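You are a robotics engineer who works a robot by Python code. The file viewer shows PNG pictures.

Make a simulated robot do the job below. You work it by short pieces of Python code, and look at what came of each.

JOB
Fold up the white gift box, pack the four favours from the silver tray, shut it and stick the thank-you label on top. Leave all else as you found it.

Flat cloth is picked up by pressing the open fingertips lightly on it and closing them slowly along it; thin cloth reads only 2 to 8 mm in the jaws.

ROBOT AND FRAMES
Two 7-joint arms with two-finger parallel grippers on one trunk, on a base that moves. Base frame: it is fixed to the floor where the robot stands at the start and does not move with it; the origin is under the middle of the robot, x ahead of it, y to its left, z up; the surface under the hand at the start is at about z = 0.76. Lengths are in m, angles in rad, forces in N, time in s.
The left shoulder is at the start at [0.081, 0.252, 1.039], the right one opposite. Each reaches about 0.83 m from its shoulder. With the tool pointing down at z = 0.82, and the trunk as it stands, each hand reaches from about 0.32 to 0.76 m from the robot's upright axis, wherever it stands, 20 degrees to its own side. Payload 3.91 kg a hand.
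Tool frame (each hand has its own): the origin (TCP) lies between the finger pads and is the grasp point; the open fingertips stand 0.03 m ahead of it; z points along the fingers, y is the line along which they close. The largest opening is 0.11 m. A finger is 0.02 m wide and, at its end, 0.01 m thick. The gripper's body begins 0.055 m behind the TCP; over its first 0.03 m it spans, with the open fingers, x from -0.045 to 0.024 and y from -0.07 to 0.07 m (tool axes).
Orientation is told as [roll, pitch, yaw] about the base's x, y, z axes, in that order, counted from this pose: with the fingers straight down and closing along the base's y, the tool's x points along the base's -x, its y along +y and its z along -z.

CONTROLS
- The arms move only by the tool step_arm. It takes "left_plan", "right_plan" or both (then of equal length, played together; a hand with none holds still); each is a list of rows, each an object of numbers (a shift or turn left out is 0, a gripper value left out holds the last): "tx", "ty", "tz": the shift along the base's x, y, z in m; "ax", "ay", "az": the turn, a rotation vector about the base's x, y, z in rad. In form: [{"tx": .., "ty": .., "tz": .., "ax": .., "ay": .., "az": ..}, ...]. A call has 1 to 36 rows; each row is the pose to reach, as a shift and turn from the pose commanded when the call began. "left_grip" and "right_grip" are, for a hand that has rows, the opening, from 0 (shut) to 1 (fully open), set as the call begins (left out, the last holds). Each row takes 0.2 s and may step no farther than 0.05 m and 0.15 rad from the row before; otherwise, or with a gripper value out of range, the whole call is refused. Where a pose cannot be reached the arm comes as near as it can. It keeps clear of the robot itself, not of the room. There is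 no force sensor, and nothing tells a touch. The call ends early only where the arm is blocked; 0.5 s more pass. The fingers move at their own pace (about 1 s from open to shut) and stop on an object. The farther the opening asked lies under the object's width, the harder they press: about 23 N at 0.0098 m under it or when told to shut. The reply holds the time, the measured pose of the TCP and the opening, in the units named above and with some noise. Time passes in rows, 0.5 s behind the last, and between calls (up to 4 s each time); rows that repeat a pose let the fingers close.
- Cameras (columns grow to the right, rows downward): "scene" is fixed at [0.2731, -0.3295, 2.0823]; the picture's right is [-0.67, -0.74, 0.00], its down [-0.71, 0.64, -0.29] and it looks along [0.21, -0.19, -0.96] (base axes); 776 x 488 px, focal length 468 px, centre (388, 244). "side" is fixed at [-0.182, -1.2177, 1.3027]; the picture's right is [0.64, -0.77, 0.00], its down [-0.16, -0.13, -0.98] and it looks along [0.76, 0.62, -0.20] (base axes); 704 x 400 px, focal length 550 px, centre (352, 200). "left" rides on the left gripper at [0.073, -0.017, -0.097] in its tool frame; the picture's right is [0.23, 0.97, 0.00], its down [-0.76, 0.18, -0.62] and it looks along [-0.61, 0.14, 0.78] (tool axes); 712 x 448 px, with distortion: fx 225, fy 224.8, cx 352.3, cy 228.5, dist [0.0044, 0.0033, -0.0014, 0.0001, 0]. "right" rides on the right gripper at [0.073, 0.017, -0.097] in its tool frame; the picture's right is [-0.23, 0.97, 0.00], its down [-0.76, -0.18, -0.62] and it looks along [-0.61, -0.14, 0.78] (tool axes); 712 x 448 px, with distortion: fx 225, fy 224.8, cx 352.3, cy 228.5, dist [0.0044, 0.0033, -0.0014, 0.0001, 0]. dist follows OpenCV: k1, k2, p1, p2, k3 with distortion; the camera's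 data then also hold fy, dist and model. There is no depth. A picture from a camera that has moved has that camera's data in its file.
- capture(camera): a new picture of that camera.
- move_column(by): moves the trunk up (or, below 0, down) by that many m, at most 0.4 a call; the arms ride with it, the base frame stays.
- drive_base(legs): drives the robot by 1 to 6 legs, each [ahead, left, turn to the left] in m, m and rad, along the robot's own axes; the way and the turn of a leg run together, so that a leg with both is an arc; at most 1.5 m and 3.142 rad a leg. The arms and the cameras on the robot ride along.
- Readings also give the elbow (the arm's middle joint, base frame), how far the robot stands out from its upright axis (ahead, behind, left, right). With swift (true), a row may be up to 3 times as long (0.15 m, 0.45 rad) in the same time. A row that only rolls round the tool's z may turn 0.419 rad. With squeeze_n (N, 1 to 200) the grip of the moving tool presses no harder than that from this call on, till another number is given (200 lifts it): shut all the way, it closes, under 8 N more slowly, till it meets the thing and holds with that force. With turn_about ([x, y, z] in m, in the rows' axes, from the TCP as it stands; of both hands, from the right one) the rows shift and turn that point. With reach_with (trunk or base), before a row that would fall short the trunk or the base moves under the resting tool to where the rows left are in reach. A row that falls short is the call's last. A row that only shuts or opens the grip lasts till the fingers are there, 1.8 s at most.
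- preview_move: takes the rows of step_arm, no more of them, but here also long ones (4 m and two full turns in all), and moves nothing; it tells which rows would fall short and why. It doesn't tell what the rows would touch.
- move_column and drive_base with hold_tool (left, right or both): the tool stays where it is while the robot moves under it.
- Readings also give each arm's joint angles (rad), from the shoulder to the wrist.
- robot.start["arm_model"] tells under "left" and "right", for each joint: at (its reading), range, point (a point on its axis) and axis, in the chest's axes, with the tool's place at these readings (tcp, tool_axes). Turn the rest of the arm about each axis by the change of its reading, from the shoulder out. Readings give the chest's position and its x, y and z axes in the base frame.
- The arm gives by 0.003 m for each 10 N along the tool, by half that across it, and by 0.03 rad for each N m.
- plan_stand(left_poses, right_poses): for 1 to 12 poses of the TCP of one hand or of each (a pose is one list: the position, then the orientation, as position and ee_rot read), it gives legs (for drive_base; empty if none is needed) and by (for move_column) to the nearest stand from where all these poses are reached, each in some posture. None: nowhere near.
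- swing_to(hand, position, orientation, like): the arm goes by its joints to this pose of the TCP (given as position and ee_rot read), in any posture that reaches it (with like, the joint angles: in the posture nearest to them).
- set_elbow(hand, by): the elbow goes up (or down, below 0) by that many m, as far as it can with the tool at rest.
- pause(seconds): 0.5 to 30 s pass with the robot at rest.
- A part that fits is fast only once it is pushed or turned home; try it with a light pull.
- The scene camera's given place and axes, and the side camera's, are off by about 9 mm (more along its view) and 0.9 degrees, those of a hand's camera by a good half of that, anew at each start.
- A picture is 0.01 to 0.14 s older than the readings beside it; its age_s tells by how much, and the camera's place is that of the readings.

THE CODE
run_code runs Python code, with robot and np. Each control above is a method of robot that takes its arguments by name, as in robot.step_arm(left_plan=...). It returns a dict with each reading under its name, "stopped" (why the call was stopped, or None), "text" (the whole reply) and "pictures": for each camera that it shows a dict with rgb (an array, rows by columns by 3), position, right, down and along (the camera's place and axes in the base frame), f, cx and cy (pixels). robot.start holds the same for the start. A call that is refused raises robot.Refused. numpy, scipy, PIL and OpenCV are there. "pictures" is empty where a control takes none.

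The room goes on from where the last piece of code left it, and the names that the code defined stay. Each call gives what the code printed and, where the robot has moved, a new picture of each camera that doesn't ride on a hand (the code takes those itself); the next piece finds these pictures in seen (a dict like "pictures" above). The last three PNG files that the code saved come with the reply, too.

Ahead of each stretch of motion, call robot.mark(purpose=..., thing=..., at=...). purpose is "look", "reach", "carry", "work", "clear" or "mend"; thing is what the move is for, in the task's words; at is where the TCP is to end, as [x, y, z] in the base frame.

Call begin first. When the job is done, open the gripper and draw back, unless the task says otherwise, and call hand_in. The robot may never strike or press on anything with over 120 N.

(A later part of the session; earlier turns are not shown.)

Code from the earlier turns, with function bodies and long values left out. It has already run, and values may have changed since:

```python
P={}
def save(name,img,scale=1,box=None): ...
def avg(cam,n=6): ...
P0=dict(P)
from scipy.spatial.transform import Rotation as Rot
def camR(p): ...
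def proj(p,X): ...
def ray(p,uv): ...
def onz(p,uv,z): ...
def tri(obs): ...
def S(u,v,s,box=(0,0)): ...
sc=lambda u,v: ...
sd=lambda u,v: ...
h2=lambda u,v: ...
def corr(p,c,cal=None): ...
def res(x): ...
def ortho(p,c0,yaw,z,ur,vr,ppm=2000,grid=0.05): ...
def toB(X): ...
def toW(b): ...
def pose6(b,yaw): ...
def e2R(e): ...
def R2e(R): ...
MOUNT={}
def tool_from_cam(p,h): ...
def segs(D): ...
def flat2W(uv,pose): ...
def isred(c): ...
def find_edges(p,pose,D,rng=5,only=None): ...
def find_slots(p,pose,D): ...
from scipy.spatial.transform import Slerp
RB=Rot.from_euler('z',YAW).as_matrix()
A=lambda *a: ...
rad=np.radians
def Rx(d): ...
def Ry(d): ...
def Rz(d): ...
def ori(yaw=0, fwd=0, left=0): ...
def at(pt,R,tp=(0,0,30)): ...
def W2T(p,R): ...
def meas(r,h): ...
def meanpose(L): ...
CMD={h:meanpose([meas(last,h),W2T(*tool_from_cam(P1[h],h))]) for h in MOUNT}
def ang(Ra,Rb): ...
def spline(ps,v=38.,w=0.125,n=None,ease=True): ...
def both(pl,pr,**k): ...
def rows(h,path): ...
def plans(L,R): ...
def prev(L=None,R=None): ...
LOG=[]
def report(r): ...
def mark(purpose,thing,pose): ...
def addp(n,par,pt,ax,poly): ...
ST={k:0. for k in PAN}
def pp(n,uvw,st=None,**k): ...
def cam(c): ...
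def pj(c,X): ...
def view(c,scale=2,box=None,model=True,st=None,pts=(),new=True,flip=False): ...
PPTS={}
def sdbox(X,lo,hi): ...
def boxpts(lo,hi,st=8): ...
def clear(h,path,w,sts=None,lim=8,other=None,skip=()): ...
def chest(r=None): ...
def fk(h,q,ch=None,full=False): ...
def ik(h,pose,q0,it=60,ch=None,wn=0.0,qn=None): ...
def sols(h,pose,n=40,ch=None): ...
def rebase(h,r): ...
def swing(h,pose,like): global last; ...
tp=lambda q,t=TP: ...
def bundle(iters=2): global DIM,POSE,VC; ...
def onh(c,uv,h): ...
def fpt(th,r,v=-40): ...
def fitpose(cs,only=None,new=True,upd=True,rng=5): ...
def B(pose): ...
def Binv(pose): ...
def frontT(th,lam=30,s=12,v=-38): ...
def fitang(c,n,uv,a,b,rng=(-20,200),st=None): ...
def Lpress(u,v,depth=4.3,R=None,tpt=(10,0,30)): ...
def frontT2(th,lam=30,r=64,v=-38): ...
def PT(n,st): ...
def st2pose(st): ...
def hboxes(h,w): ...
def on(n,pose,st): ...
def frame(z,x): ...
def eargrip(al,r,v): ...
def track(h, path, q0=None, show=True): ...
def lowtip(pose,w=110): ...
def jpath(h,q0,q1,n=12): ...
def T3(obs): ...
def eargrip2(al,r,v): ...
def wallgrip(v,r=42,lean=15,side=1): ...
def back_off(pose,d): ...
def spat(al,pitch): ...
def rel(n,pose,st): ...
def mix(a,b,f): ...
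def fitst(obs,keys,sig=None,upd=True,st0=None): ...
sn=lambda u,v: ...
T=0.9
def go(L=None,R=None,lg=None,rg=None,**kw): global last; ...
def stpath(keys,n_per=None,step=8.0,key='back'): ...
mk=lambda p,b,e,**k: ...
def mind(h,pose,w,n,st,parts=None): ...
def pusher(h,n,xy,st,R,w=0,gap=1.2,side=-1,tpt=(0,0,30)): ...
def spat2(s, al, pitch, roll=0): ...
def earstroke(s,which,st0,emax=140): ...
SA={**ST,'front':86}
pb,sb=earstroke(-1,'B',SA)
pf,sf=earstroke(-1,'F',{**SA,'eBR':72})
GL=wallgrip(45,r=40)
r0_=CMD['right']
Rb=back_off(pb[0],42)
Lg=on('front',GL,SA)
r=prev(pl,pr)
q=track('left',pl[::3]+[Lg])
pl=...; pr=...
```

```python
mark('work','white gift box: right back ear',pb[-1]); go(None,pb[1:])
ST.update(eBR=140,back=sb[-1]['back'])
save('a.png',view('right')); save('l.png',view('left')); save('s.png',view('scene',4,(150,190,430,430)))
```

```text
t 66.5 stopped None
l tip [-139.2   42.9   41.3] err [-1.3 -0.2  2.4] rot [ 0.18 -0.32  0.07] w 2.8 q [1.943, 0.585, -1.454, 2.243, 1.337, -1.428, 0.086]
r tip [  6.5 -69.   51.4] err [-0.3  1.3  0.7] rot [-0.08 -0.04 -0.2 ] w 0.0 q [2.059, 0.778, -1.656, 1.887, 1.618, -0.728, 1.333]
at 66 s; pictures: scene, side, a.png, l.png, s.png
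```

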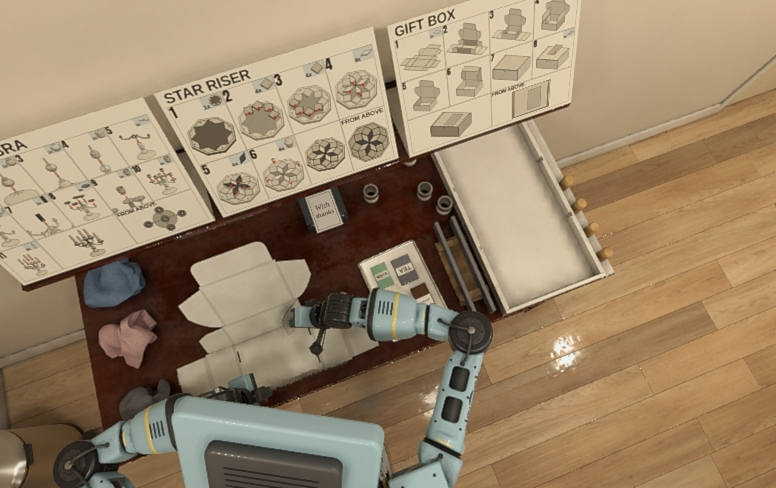

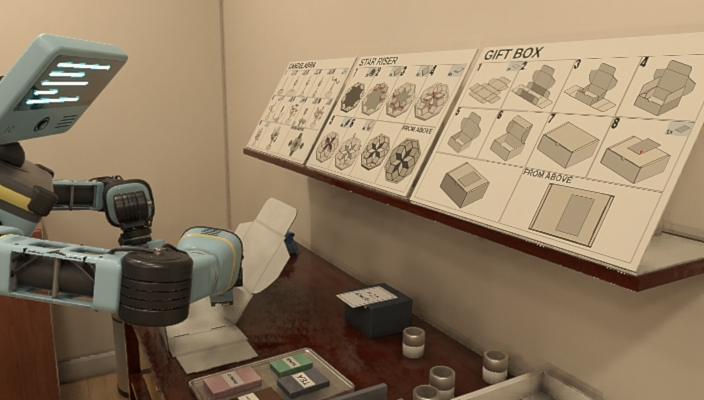

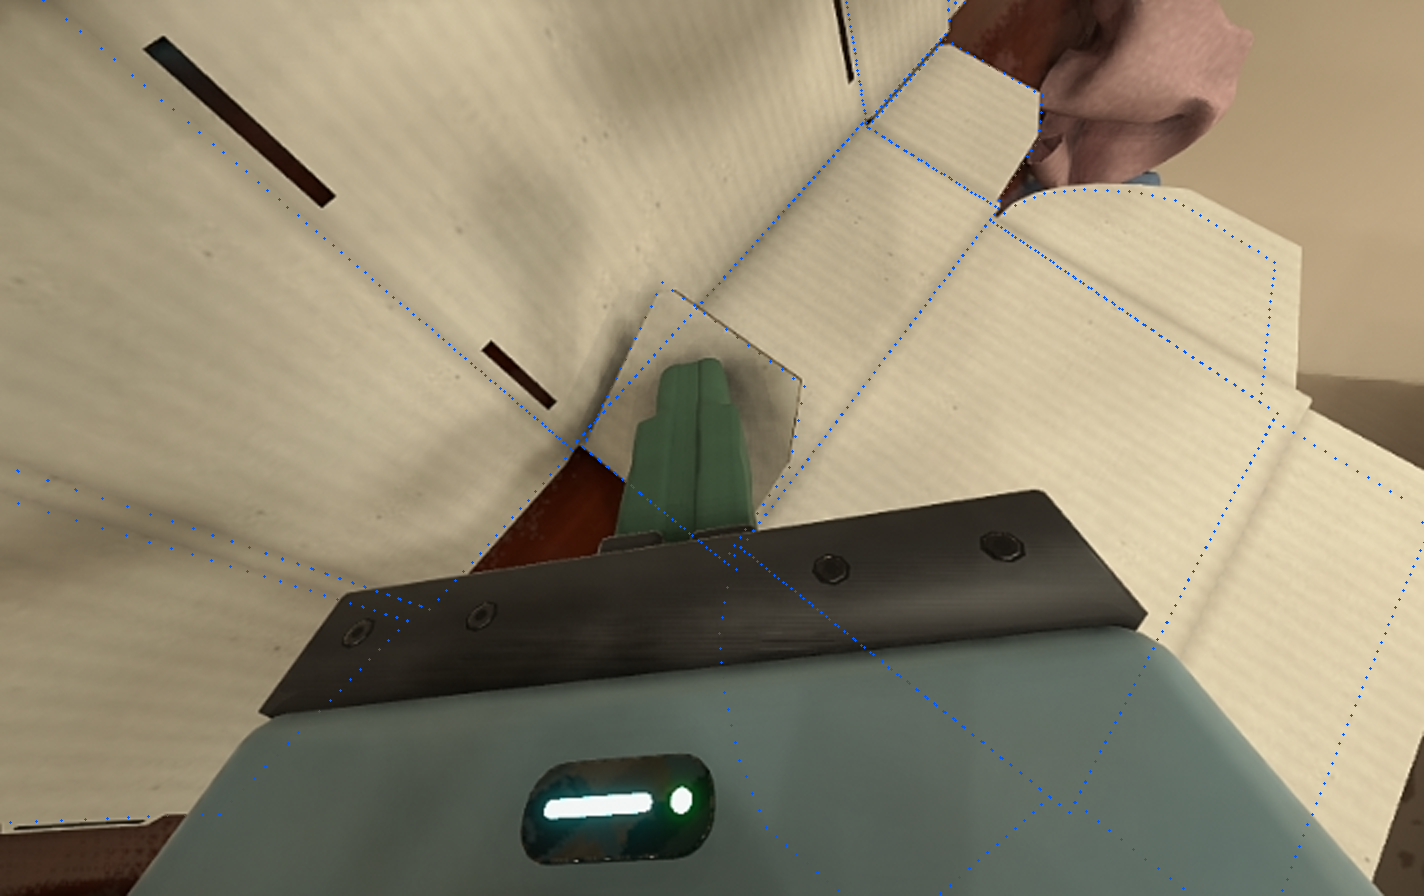

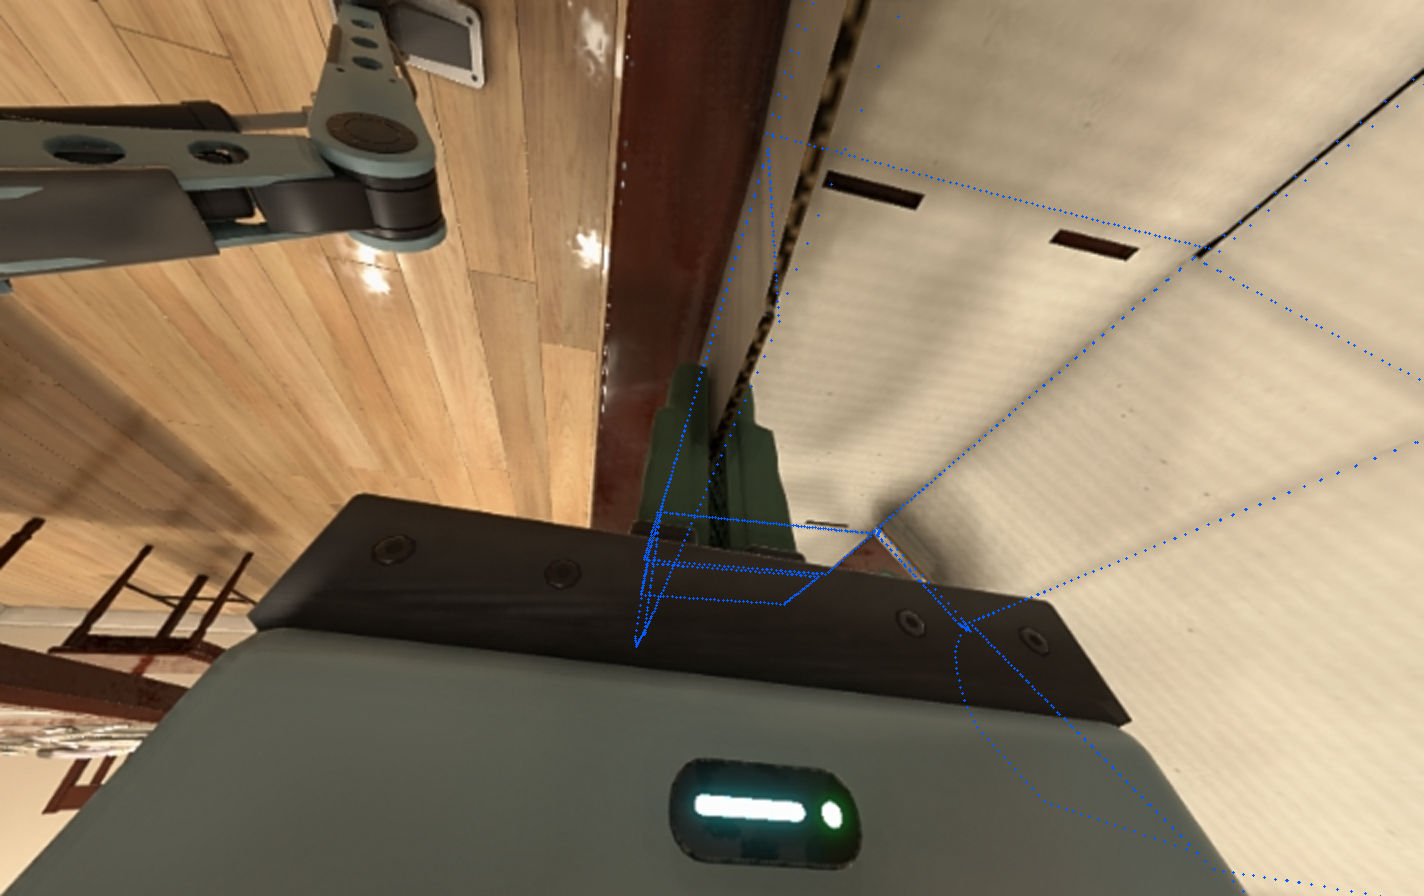

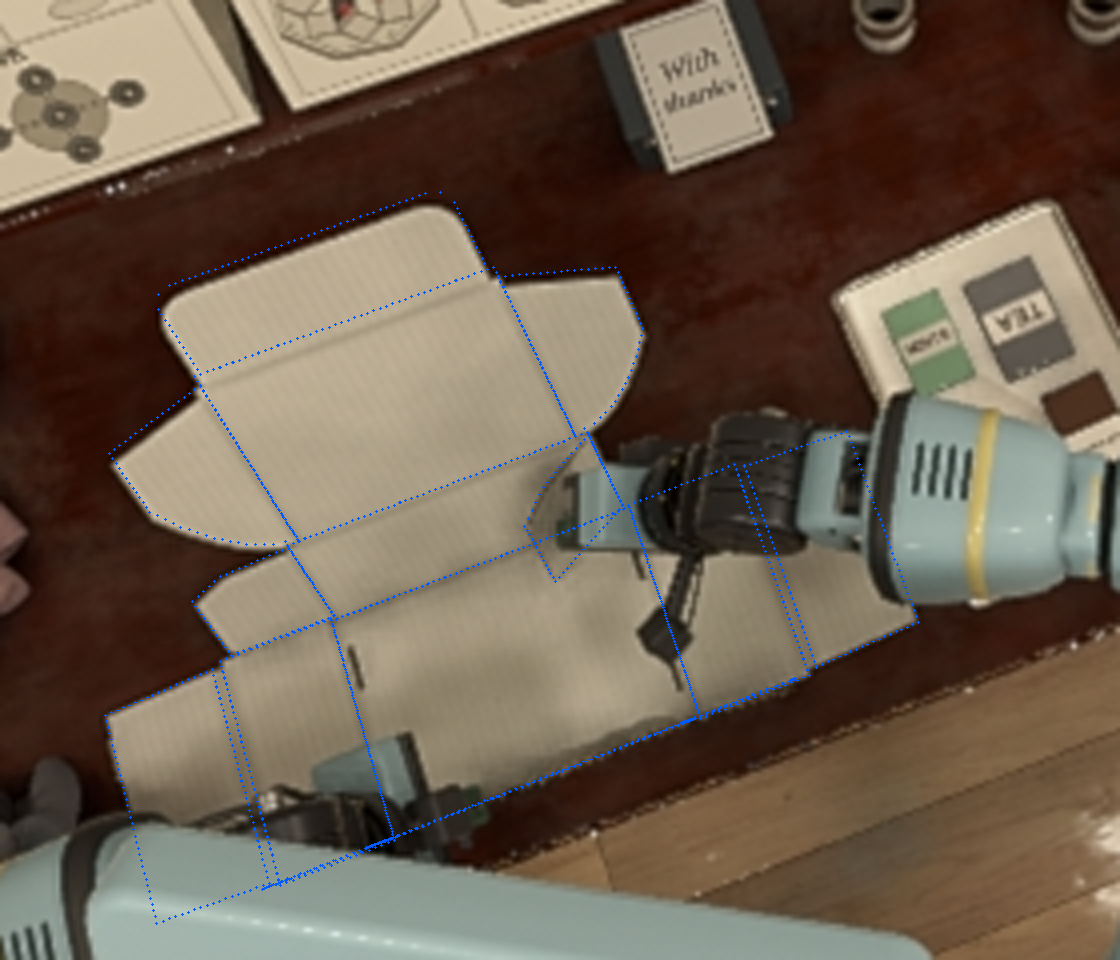

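```python
def earpose(s,which,st0,e,dwk=4):
    h='right' if s<0 else 'left'; n='e'+which+('R' if s<0 else 'L'); wall='back' if which=='B' else 'front'; sg=1 if which=='B' else -1
    f=e/140; dw=(dwk*np.cos(rad(e))*min(1,e/30)) if which=='B' else 0
    st={**st0,n:e,wall:st0[wall]+dw}
    R=Rz(st0['dyaw'])@(spat2(s,24-42*f,36+12*f) if which=='B' else spat2(s,-4+20*f,46))
    return pusher(h,n,(sg*(76.5+(33 if which=='B' else 36)),s*157),st,R),st
ps=[earpose(-1,'B',{**SA,'back':59},e) for e in (150,158,161)]
clear('right',[p_[0] for p_ in ps],0,[p_[1] for p_ in ps],lim=12)
go(None,[p_[0] for p_ in ps]); ST.update(eBR=161,back=55.5)
save('a.png',view('right')); save('s.png',view('scene',4,(150,190,430,430)))
```

```text
clear right {('tip+', 'eBR'): (1.2, 0), ('tip-', 'eBR'): (1.9, 2)}
t 67.4 stopped None
l tip [-139.2   42.9   41.3] err [-1.3 -0.2  2.4] rot [ 0.18 -0.33  0.06] w 2.8 q [1.939, 0.585, -1.457, 2.243, 1.332, -1.424, 0.086]
r tip [ 18.3 -58.7  42.1] err [ 0.4 -0.2  0.3] rot [-0.16 -0.22  0.22] w 0.0 q [2.08, 0.721, -1.705, 1.874, 1.468, -0.712, 1.56]
at 67 s; pictures: scene, side, a.png, s.png
```

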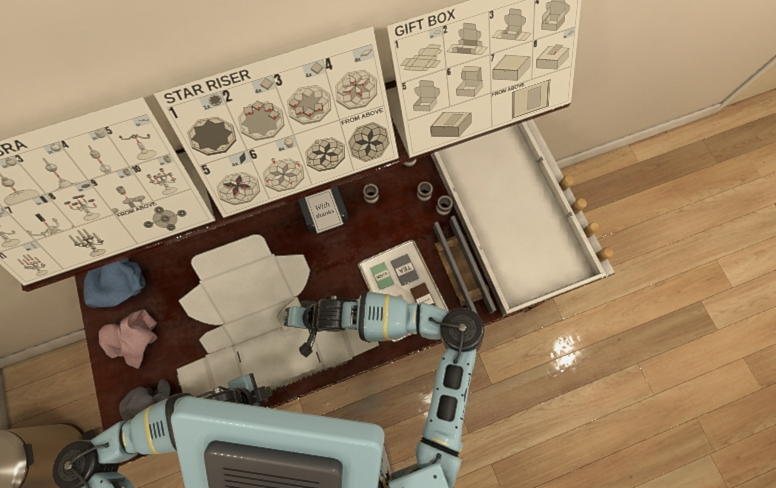

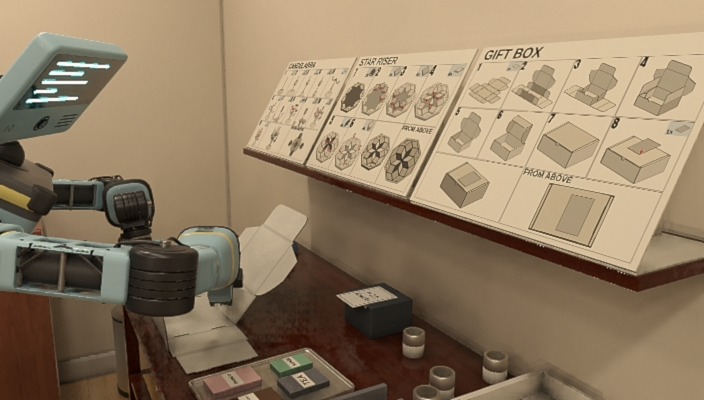

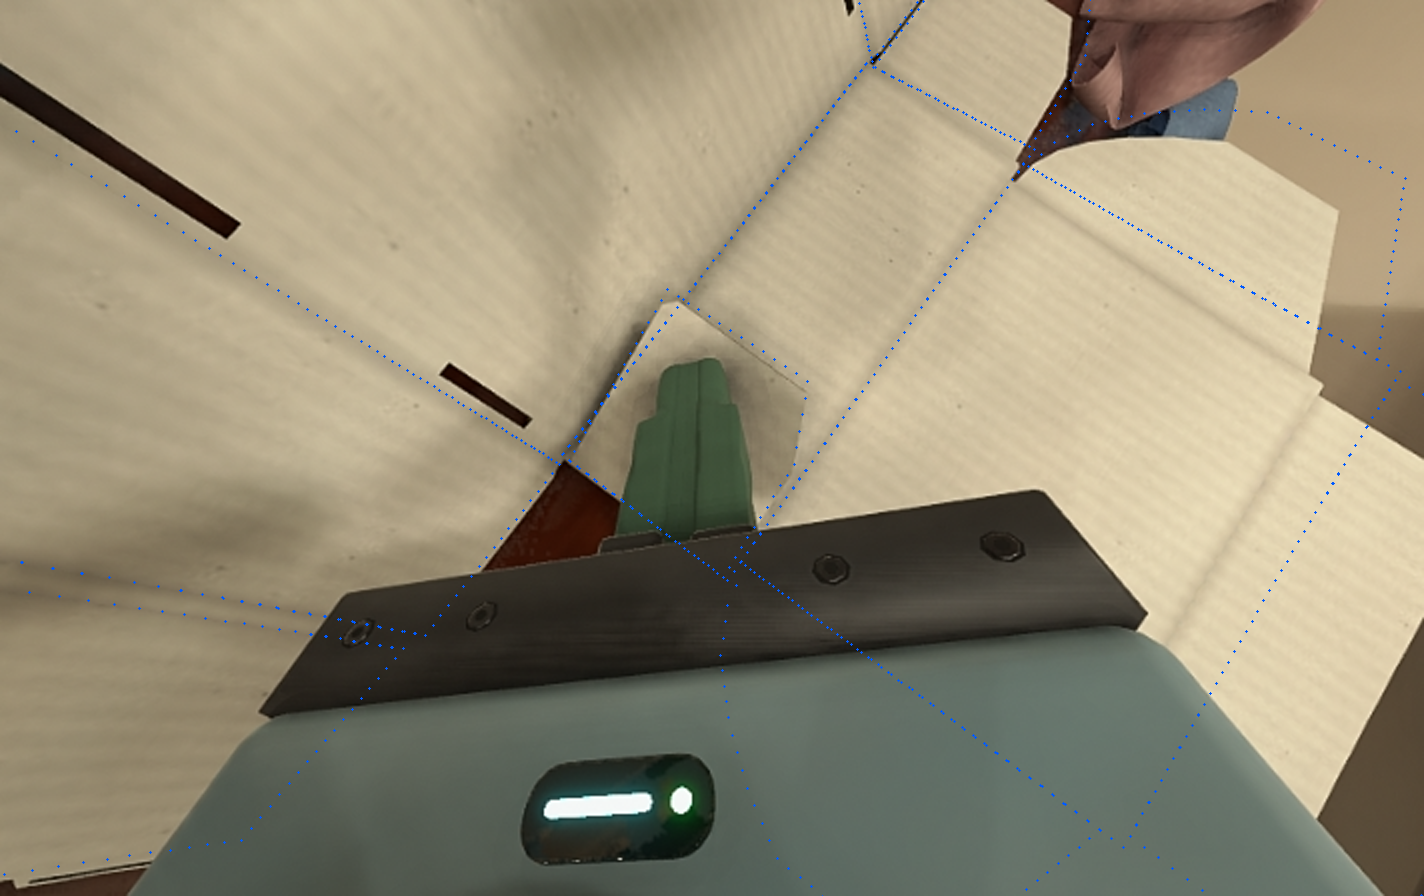

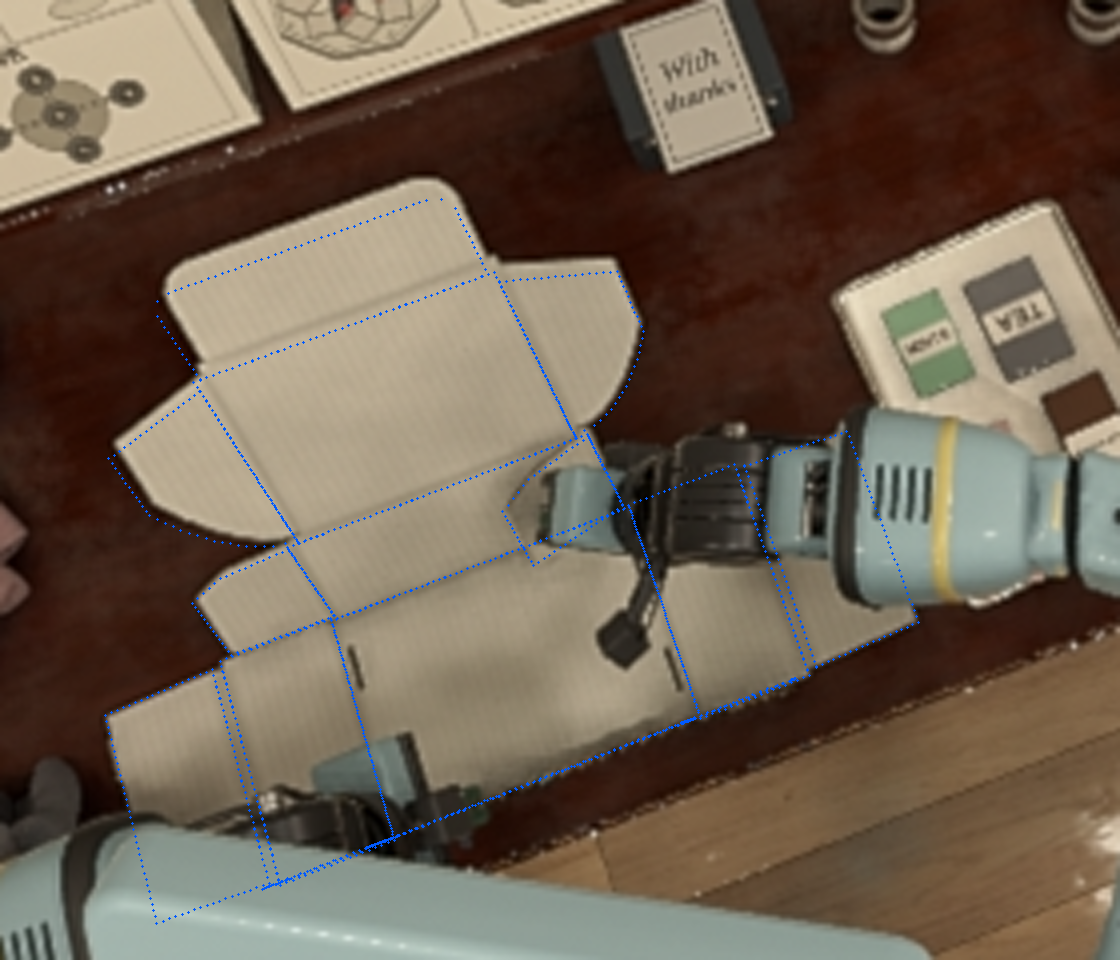

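```python
SA={**ST,'back':59,'eBR':78,'front':86}
ret=[earpose(-1,'B',SA,e)[0] for e in (146,128,110,92,75,60)]
F0=earpose(-1,'F',SA,0)[0]; F0=(F0[0]+A(-2,0,0),F0[1])
way=spline([ret[-1],(0.5*(ret[-1][0]+F0[0])+A(0,-45,10),Slerp([0,1],Rot.from_matrix([ret[-1][1],F0[1]]))(.5).as_matrix()),(F0[0]+A(2,-40,6),F0[1]),F0],v=30)
pr=ret+way; print(len(pr)); prev(None,pr); clear('right',way,0,SA,lim=10); q=track('right',way[-4:])
```

```text
15
preview: every row is in reach
clear right {('tip+', 'eFR'): (5.1, 7), ('fin+', 'eFR'): (3.2, 8), ('tip-', 'eFR'): (6.1, 7), ('fin-', 'eFR'): (4.7, 8)}
[ 1.99  1.34 -1.68  2.23  1.98 -0.81  0.65] err 0.0 wrist [-148. -353.  202.] elbow [-357. -571.  264.]
[ 1.99  1.35 -1.7   2.28  1.92 -0.78  0.71] err 0.0 wrist [-160. -348.  199.] elbow [-362. -572.  264.]
[ 1.99  1.29 -1.71  2.3   1.84 -0.74  0.82] err 0.0 wrist [-161. -325.  196.] elbow [-343. -566.  261.]
[ 1.99  1.25 -1.72  2.31  1.79 -0.72  0.88] err 0.0 wrist [-161. -312.  194.] elbow [-331. -561.  259.]
at 67 s; pictures: scene, side
```

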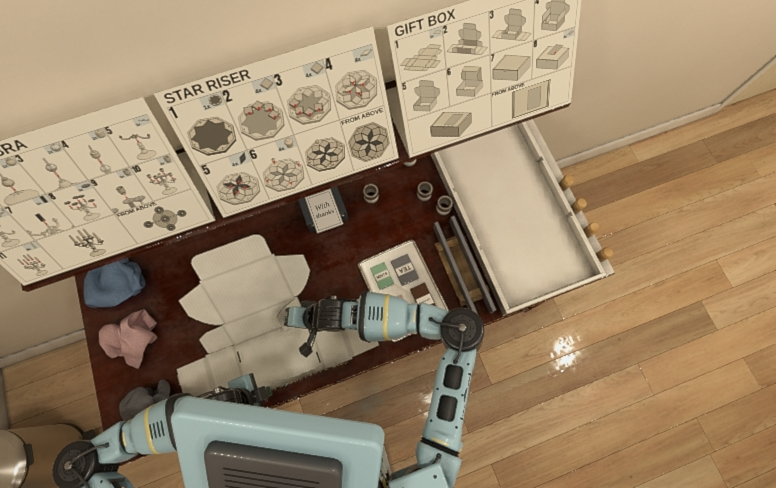

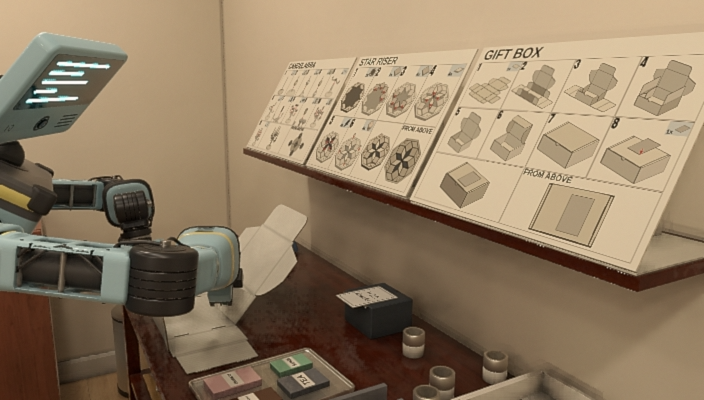

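```python
mark('reach','white gift box: right front ear',pr[-1]); go(None,pr)
ST.update(eBR=80,back=57)
save('a.png',view('right')); save('s.png',view('scene',5,(190,230,400,400))); save('d.png',view('side',4,(100,170,340,400)))
```

```text
t 70.8 stopped None
l tip [-139.    43.8   41.3] err [-1.1  0.6  2.4] rot [ 0.2  -0.34  0.08] w 2.8 q [1.936, 0.588, -1.459, 2.241, 1.33, -1.424, 0.082]
r tip [-151.8 -160.7   37.4] err [ 0.2 -1.7  1.5] rot [ 0.12 -0.18 -0.05] w 0.0 q [1.829, 1.265, -1.548, 2.311, 1.765, -0.766, 0.888]
at 71 s; pictures: scene, side, a.png, s.png, d.png
```

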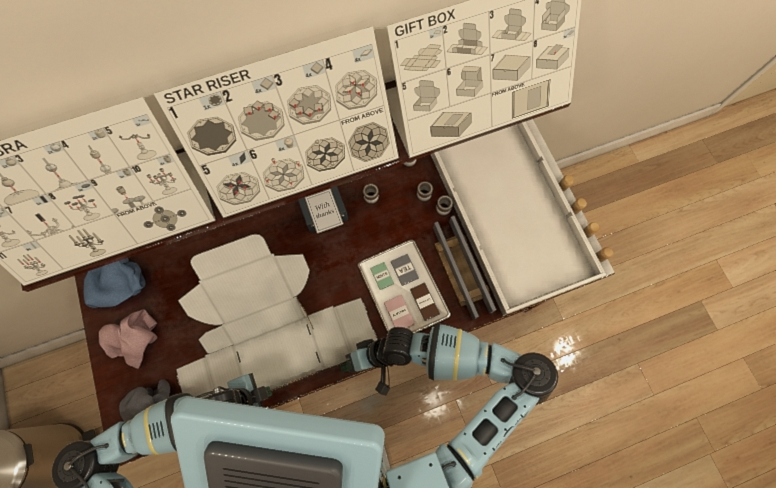

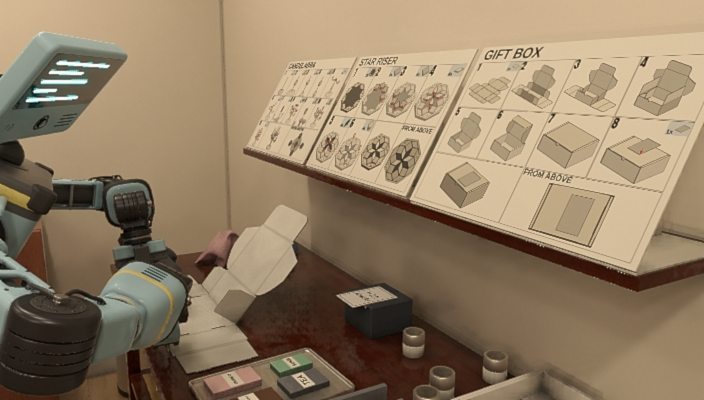

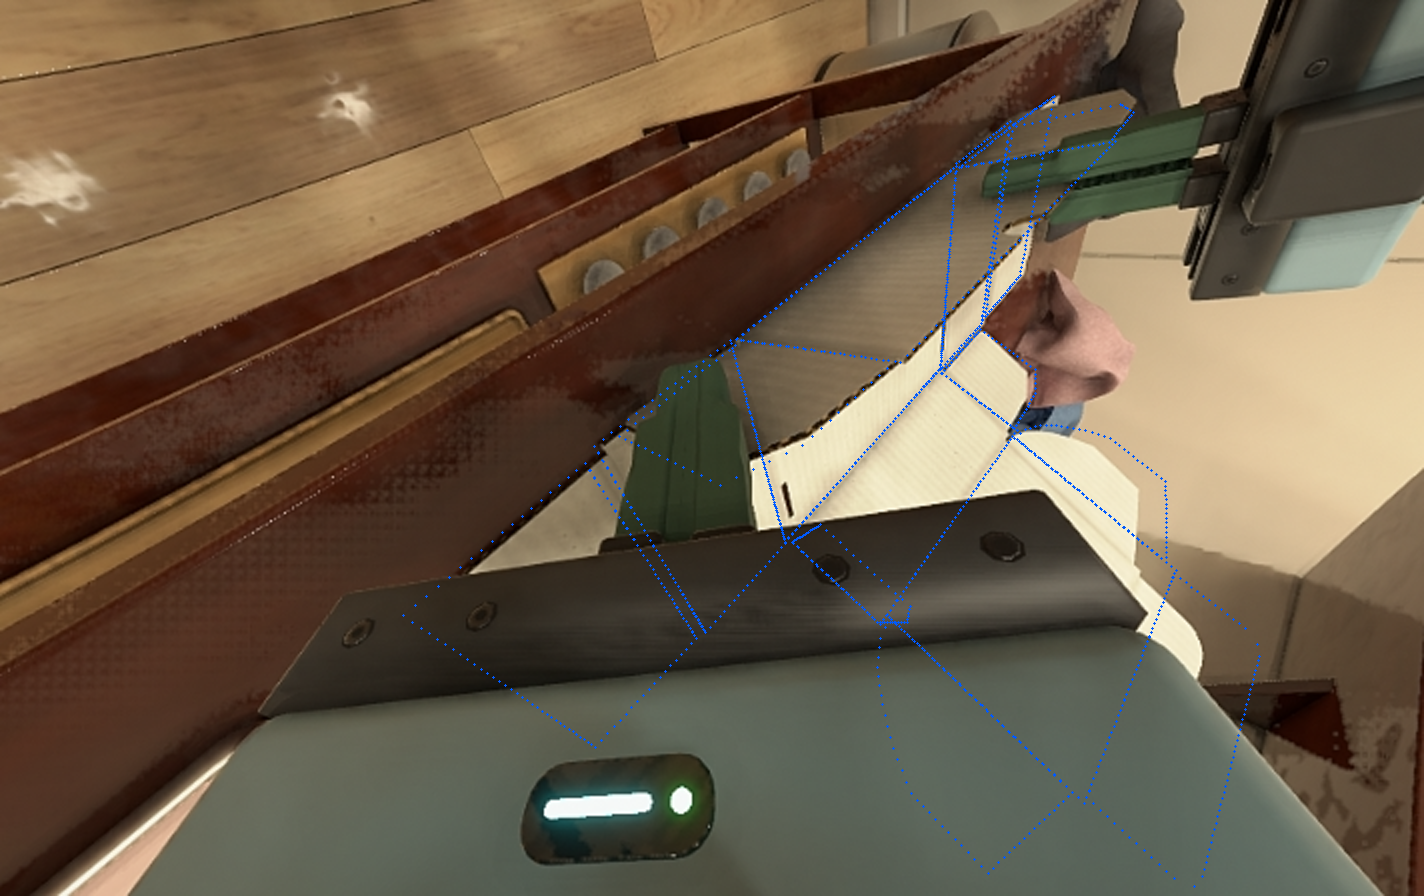

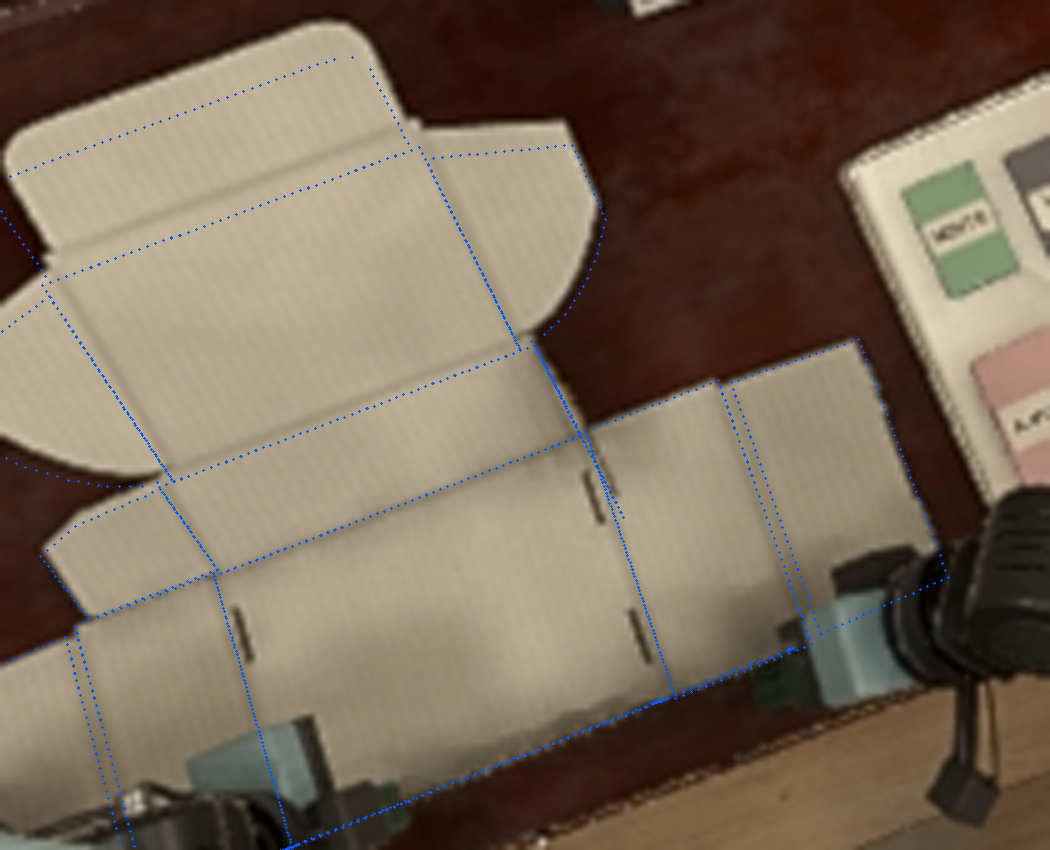

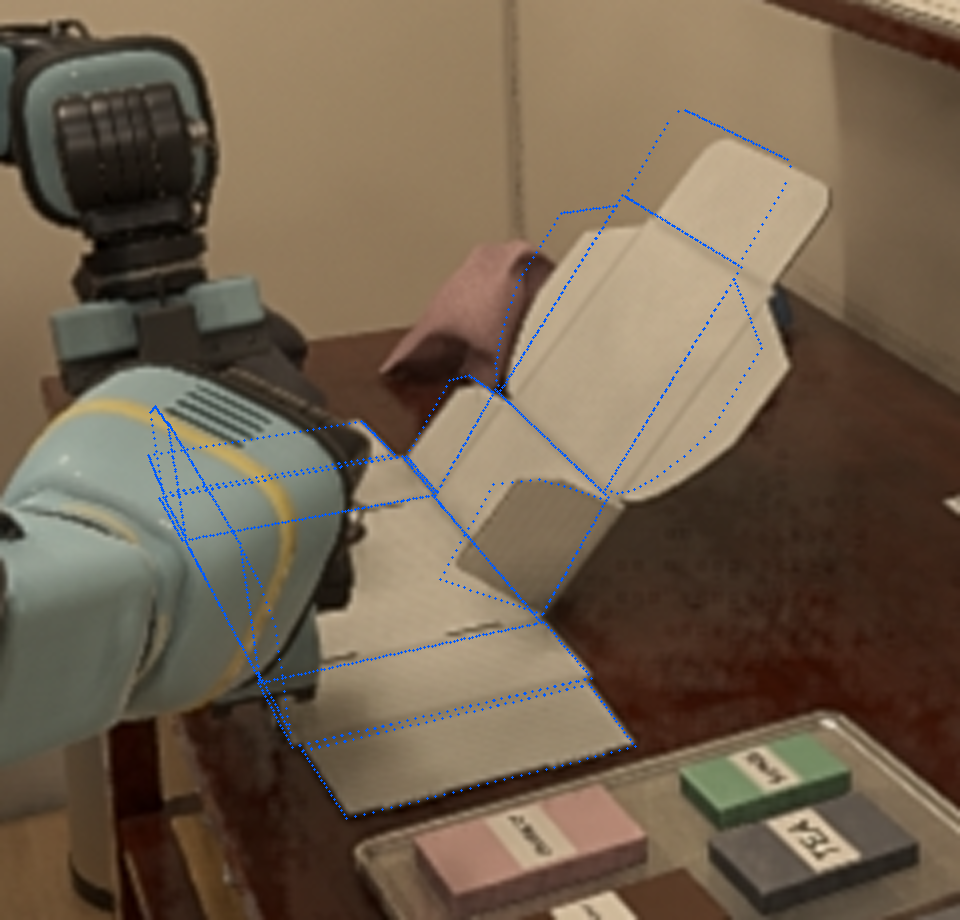

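```python
s5=lambda u,v:S(u,v,5,(190,230)); d4=lambda u,v:S(u,v,4,(100,170))
obs=[('scene','flapR',(273,-166.2,T),s5(567,121)),('scene','eBL',(138,177.6,T),s5(45,547)),('side','eBR',(138,-177.6,-T),d4(516,482)),('side','eBR',(80,-177.6,-T),d4(457,565)),('side','back',(155,-105,0),d4(624,507)),('side','flapR',(273,-166.2,0),d4(790,367)),('scene','eBR',(80,-177.6,0),s5(617,497))]
fitst(obs,['back','lid','eBR'])
SA=dict(ST)
ps=[earpose(-1,'F',SA,e) for e in (12,28,45,62,79,96,112,127,141,151,155)]
clear('right',[p_[0] for p_ in ps],0,[p_[1] for p_ in ps],lim=12,other=(CMD['left'],3))
mark('work','white gift box: right front ear',ps[-1][0]); go(None,[p_[0] for p_ in ps]); ST['eFR']=155
save('a.png',view('right'))
last=robot.pause(seconds=4)
ret=[earpose(-1,'F',SA,e)[0] for e in (143,126,108,90,74,60)]
go(None,ret); ST['eFR']=80
save('b.png',view('right')); save('s.png',view('scene',5,(190,230,400,400)))
```

```text
{'back': 48.6, 'lid': 0.3, 'eBR': 78.1} res [-0.4  0.2 -0.8 -0.3  1.1 -1.1 -0.7  0.1 -0.2 -0.5  0.2 -0.2  0.7  0.9]
clear right {('tip+', 'eFR'): (1.2, 0), ('fin+', 'eFR'): (1.5, 0), ('tip-', 'eFR'): (3.4, 0), ('fin-', 'eFR'): (5.1, 0)}
t 73.3 stopped None
l tip [-137.9   43.2   41.5] err [-0.   0.   2.6] rot [ 0.18 -0.34  0.25] w 2.8 q [1.939, 0.585, -1.457, 2.243, 1.332, -1.426, 0.089]
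r tip [-102.   -64.7   39.4] err [1.2 0.  0.2] rot [ 0.   -0.32  0.12] w 0.0 q [1.922, 0.798, -1.546, 1.932, 1.986, -0.988, 0.585]
t 79.0 stopped None
l tip [-138.7   42.8   41.4] err [-0.8 -0.4  2.5] rot [ 0.19 -0.24  0.17] w 2.8 q [1.939, 0.585, -1.457, 2.243, 1.332, -1.426, 0.087]
r tip [ -96.  -142.8   38.9] err [ 0.8  0.1 -0.7] rot [0.12 0.04 0.13] w 0.0 q [1.874, 1.063, -1.513, 2.042, 1.96, -0.918, 0.649]
at 79 s; pictures: scene, side, a.png, b.png, s.png
```

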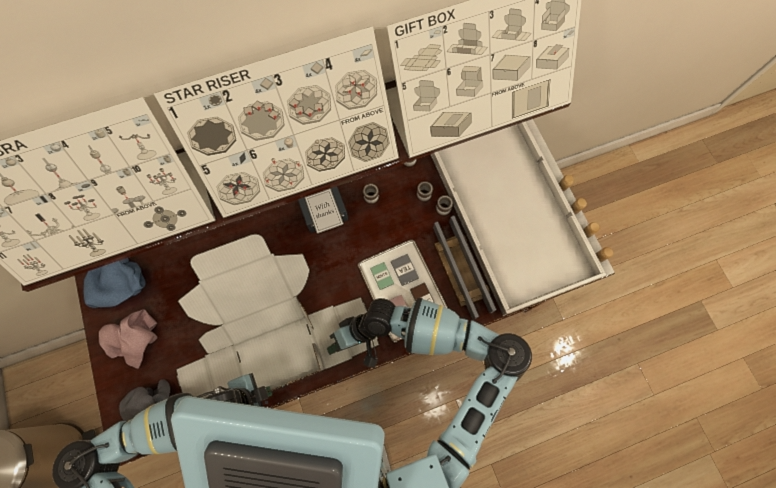

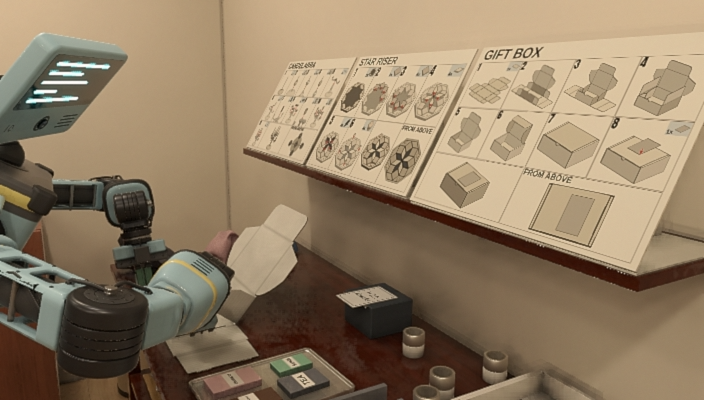

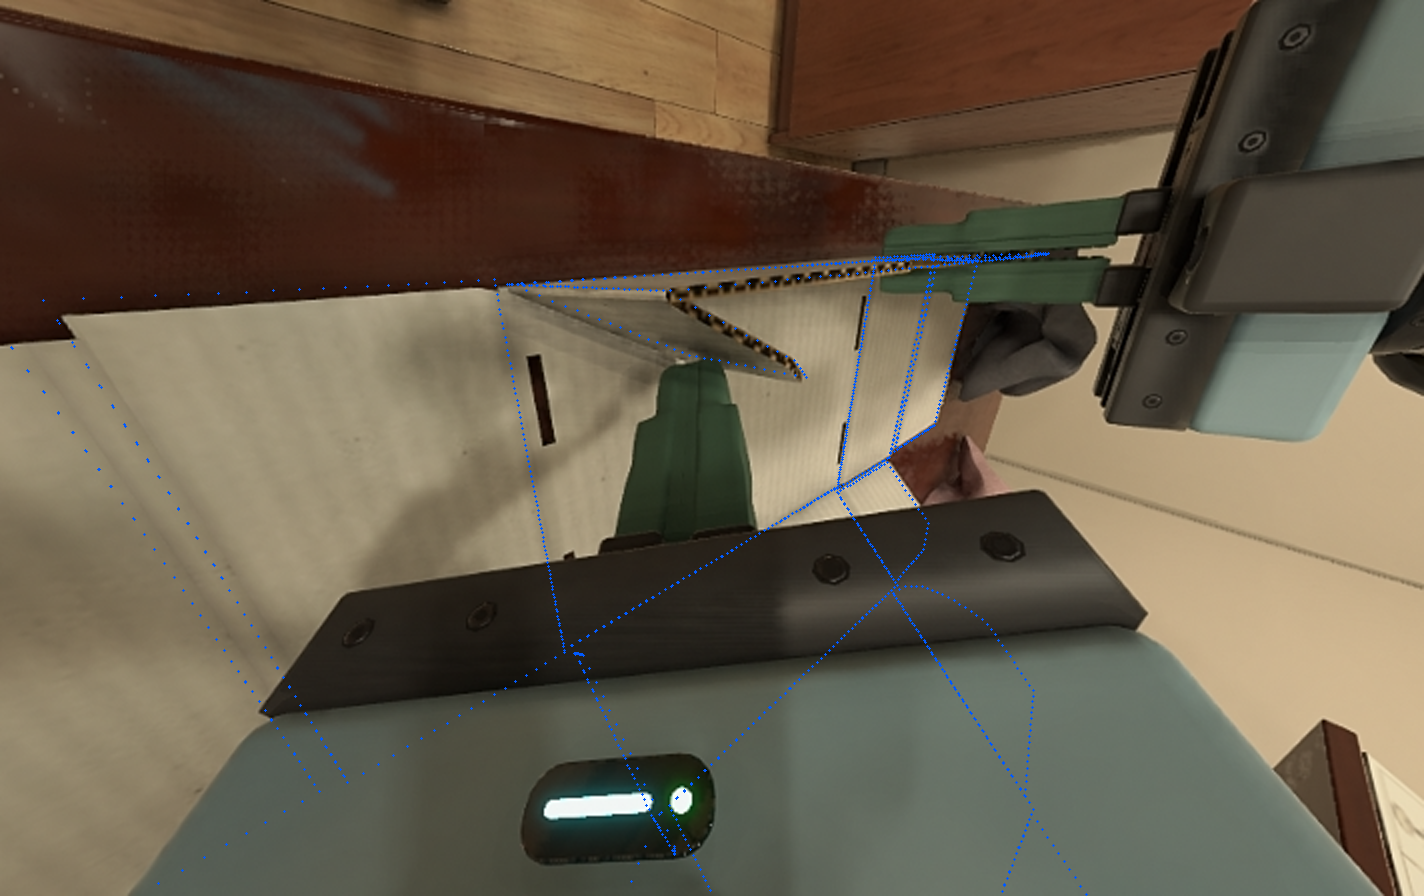

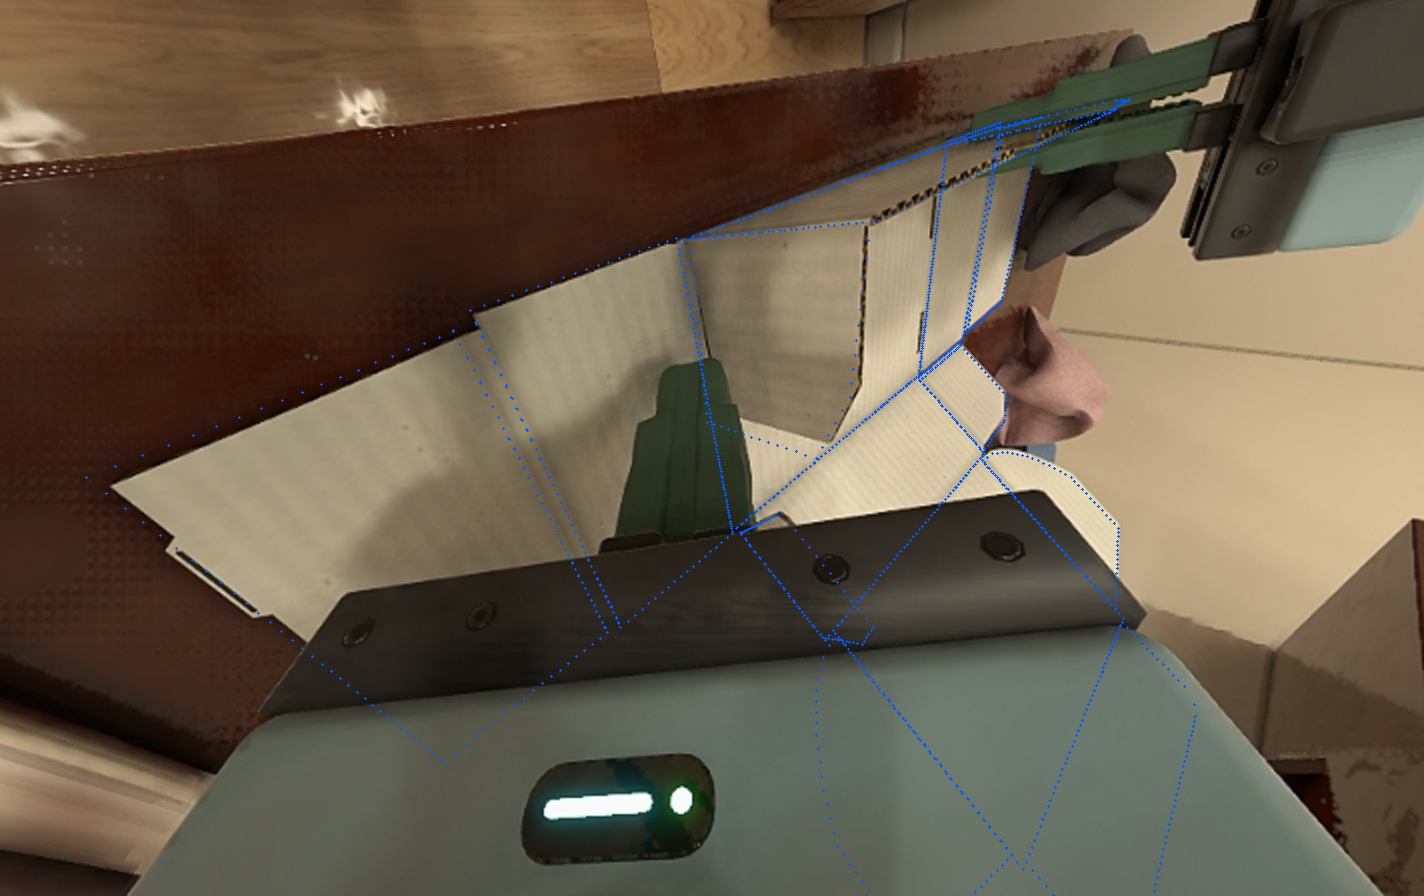

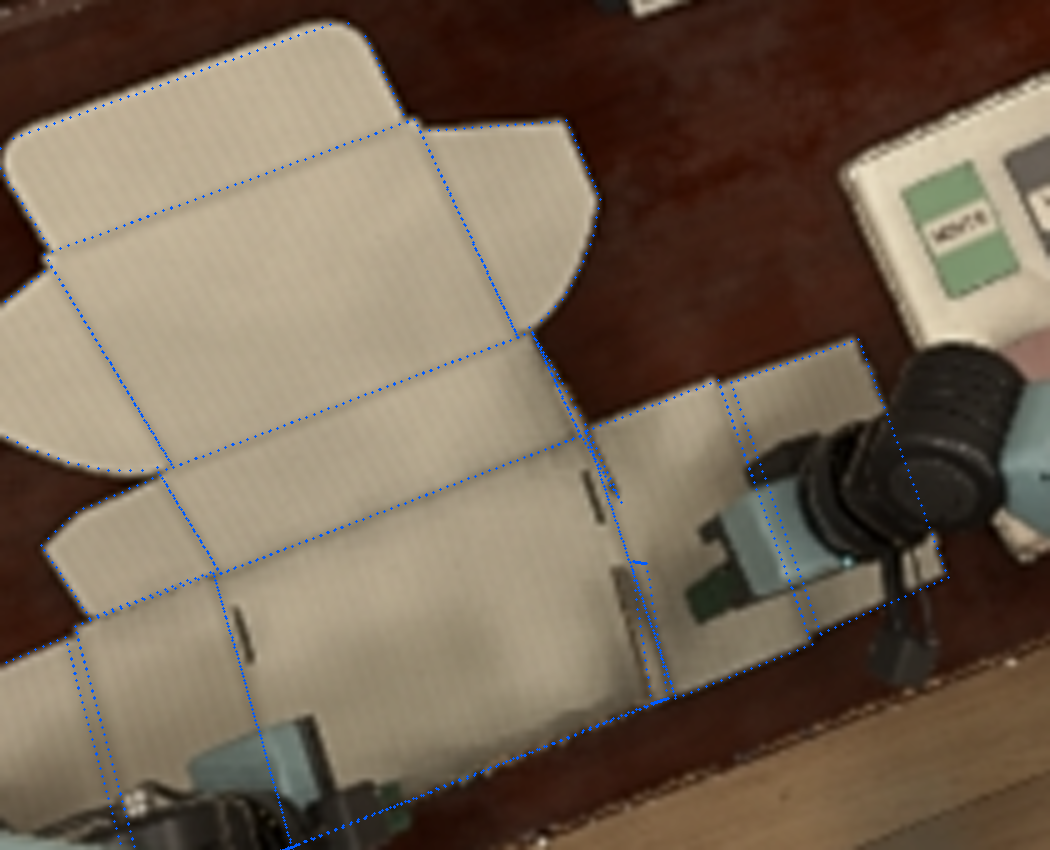

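```python
def camat(h,pose):
    t,M=MOUNT[h]; p=dict(P0[h]); Rw=RB@pose[1]; p['position']=toW(pose[0]/1000)+Rw@t; p['right'],p['down'],p['along']=M@Rw.T; return corr(p,h)
lg={round(l[0],1):l for l in LOG}
c1=camat('right',lg[67.4][2]['right'])
fitst([(c1,'eBR',(80,-177.6,-T),h2(672,300)),(c1,'eBR',(138,-177.6,-T),h2(806,392)),(c1,'lid',(155,97,T),h2(1014,180))],['back','eBR'],upd=False,st0={**ST,'eBR':155})
c2=camat('right',lg[73.3][2]['right'])
fitst([(c2,'eFR',(-138,-177.6,0),h2(803,379)),(c2,'eFR',(-153,-105,0),h2(672,296))],['eFR'],upd=False,st0={**ST,'eFR':155})
fitst([('right','eFR',(-138,-177.6,0),h2(829,441)),('right','eFR',(-150,-153,0),h2(861,381)),('scene','eFR',(-138,-177.6,0),s5(614,571))],['eFR'])
fitst([('right','inR',(-71.3,-269.3,T),h2(111,487)),('right','outR',(-78,-187,T),h2(474,314))],['outR','spR','inR'],upd=False)
```

```text
{'back': 50.1, 'eBR': 165.5} res [ 0.8 -0.6  0.5  0.6 -0.7 -1.6]
{'eFR': 154.2} res [ 0.3  0.1 -5.3 -3. ]
{'eFR': 88.2} res [ 2.1  2.1  0.5  4.1 -0.1 -0.7]
{'outR': 1.1, 'spR': -54.6, 'inR': 65.2} res [-0.1  0.   0.1 -1.9]
at 79 s; pictures: none, as the robot has not moved
```

```python
sidep=corr(P['side'],'side'); c52=camat('left',lg[52.4][2]['left'])
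def rayT(c,uv):
    return toB(c['position'])*1000,RB.T@ray(c,uv)
for nm,uv in [('pink top',d4(505,241)),('gray top',S(410,382,4,(60,150)))]:
    o,d=rayT(sidep,uv); print(nm,[np.round(o+d*(v-o[1])/d[1]) for v in (320,360,400)])
def earpose(s,which,st0,e,dwk=3,r=None,az0=24,p0=36):
    h='right' if s<0 else 'left'; n='e'+which+('R' if s<0 else 'L'); wall='back' if which=='B' else 'front'; sg=1 if which=='B' else -1
    f=e/140; dw=(dwk*np.cos(rad(e))*min(1,e/30)) if which=='B' else 0
    st={**st0,n:e,wall:st0[wall]+dw}
    R=Rz(st0['dyaw'])@(spat2(s,az0-(az0+18)*f,p0+(48-p0)*f) if which=='B' else spat2(s,-4+20*f,46))
    return pusher(h,n,(sg*(76.5+(r or (33 if which=='B' else 36))),s*157),st,R),st
for r_,az,p0 in [(45,26,40),(48,30,38),(52,30,40)]:
    g,st=earpose(1,'B',ST,0,r=r_,az0=az,p0=p0); print(np.round(tp(g,(0,0,30))),np.round(tp(g,(0,0,-190)))); clear('left',[g],0,st,lim=12)
```

```text
pink top [array([133., 320., 106.]), array([145., 360.,  94.]), array([157., 400.,  83.])]
gray top [array([-51., 320.,  84.]), array([-44., 360.,  72.]), array([-37., 400.,  60.])]
[ 65. 157.  18.] [138. 310. 159.]
clear left {('tip+', 'table'): (10.3, 0), ('tip-', 'eBL'): (6.4, 0), ('fin-', 'eBL'): (1.2, 0)}
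[ 62. 157.  25.] [147. 308. 160.]
clear left {('tip+', 'eBL'): (8.8, 0), ('fin+', 'eBL'): (8.4, 0), ('tip-', 'eBL'): (1.2, 0), ('fin-', 'eBL'): (2.8, 0)}
[ 64. 157.  28.] [147. 304. 169.]
clear left {('tip+', 'eBL'): (8.2, 0), ('fin+', 'eBL'): (8.5, 0), ('tip-', 'eBL'): (1.2, 0), ('fin-', 'eBL'): (6.1, 0)}
at 79 s; pictures: none, as the robot has not moved
```

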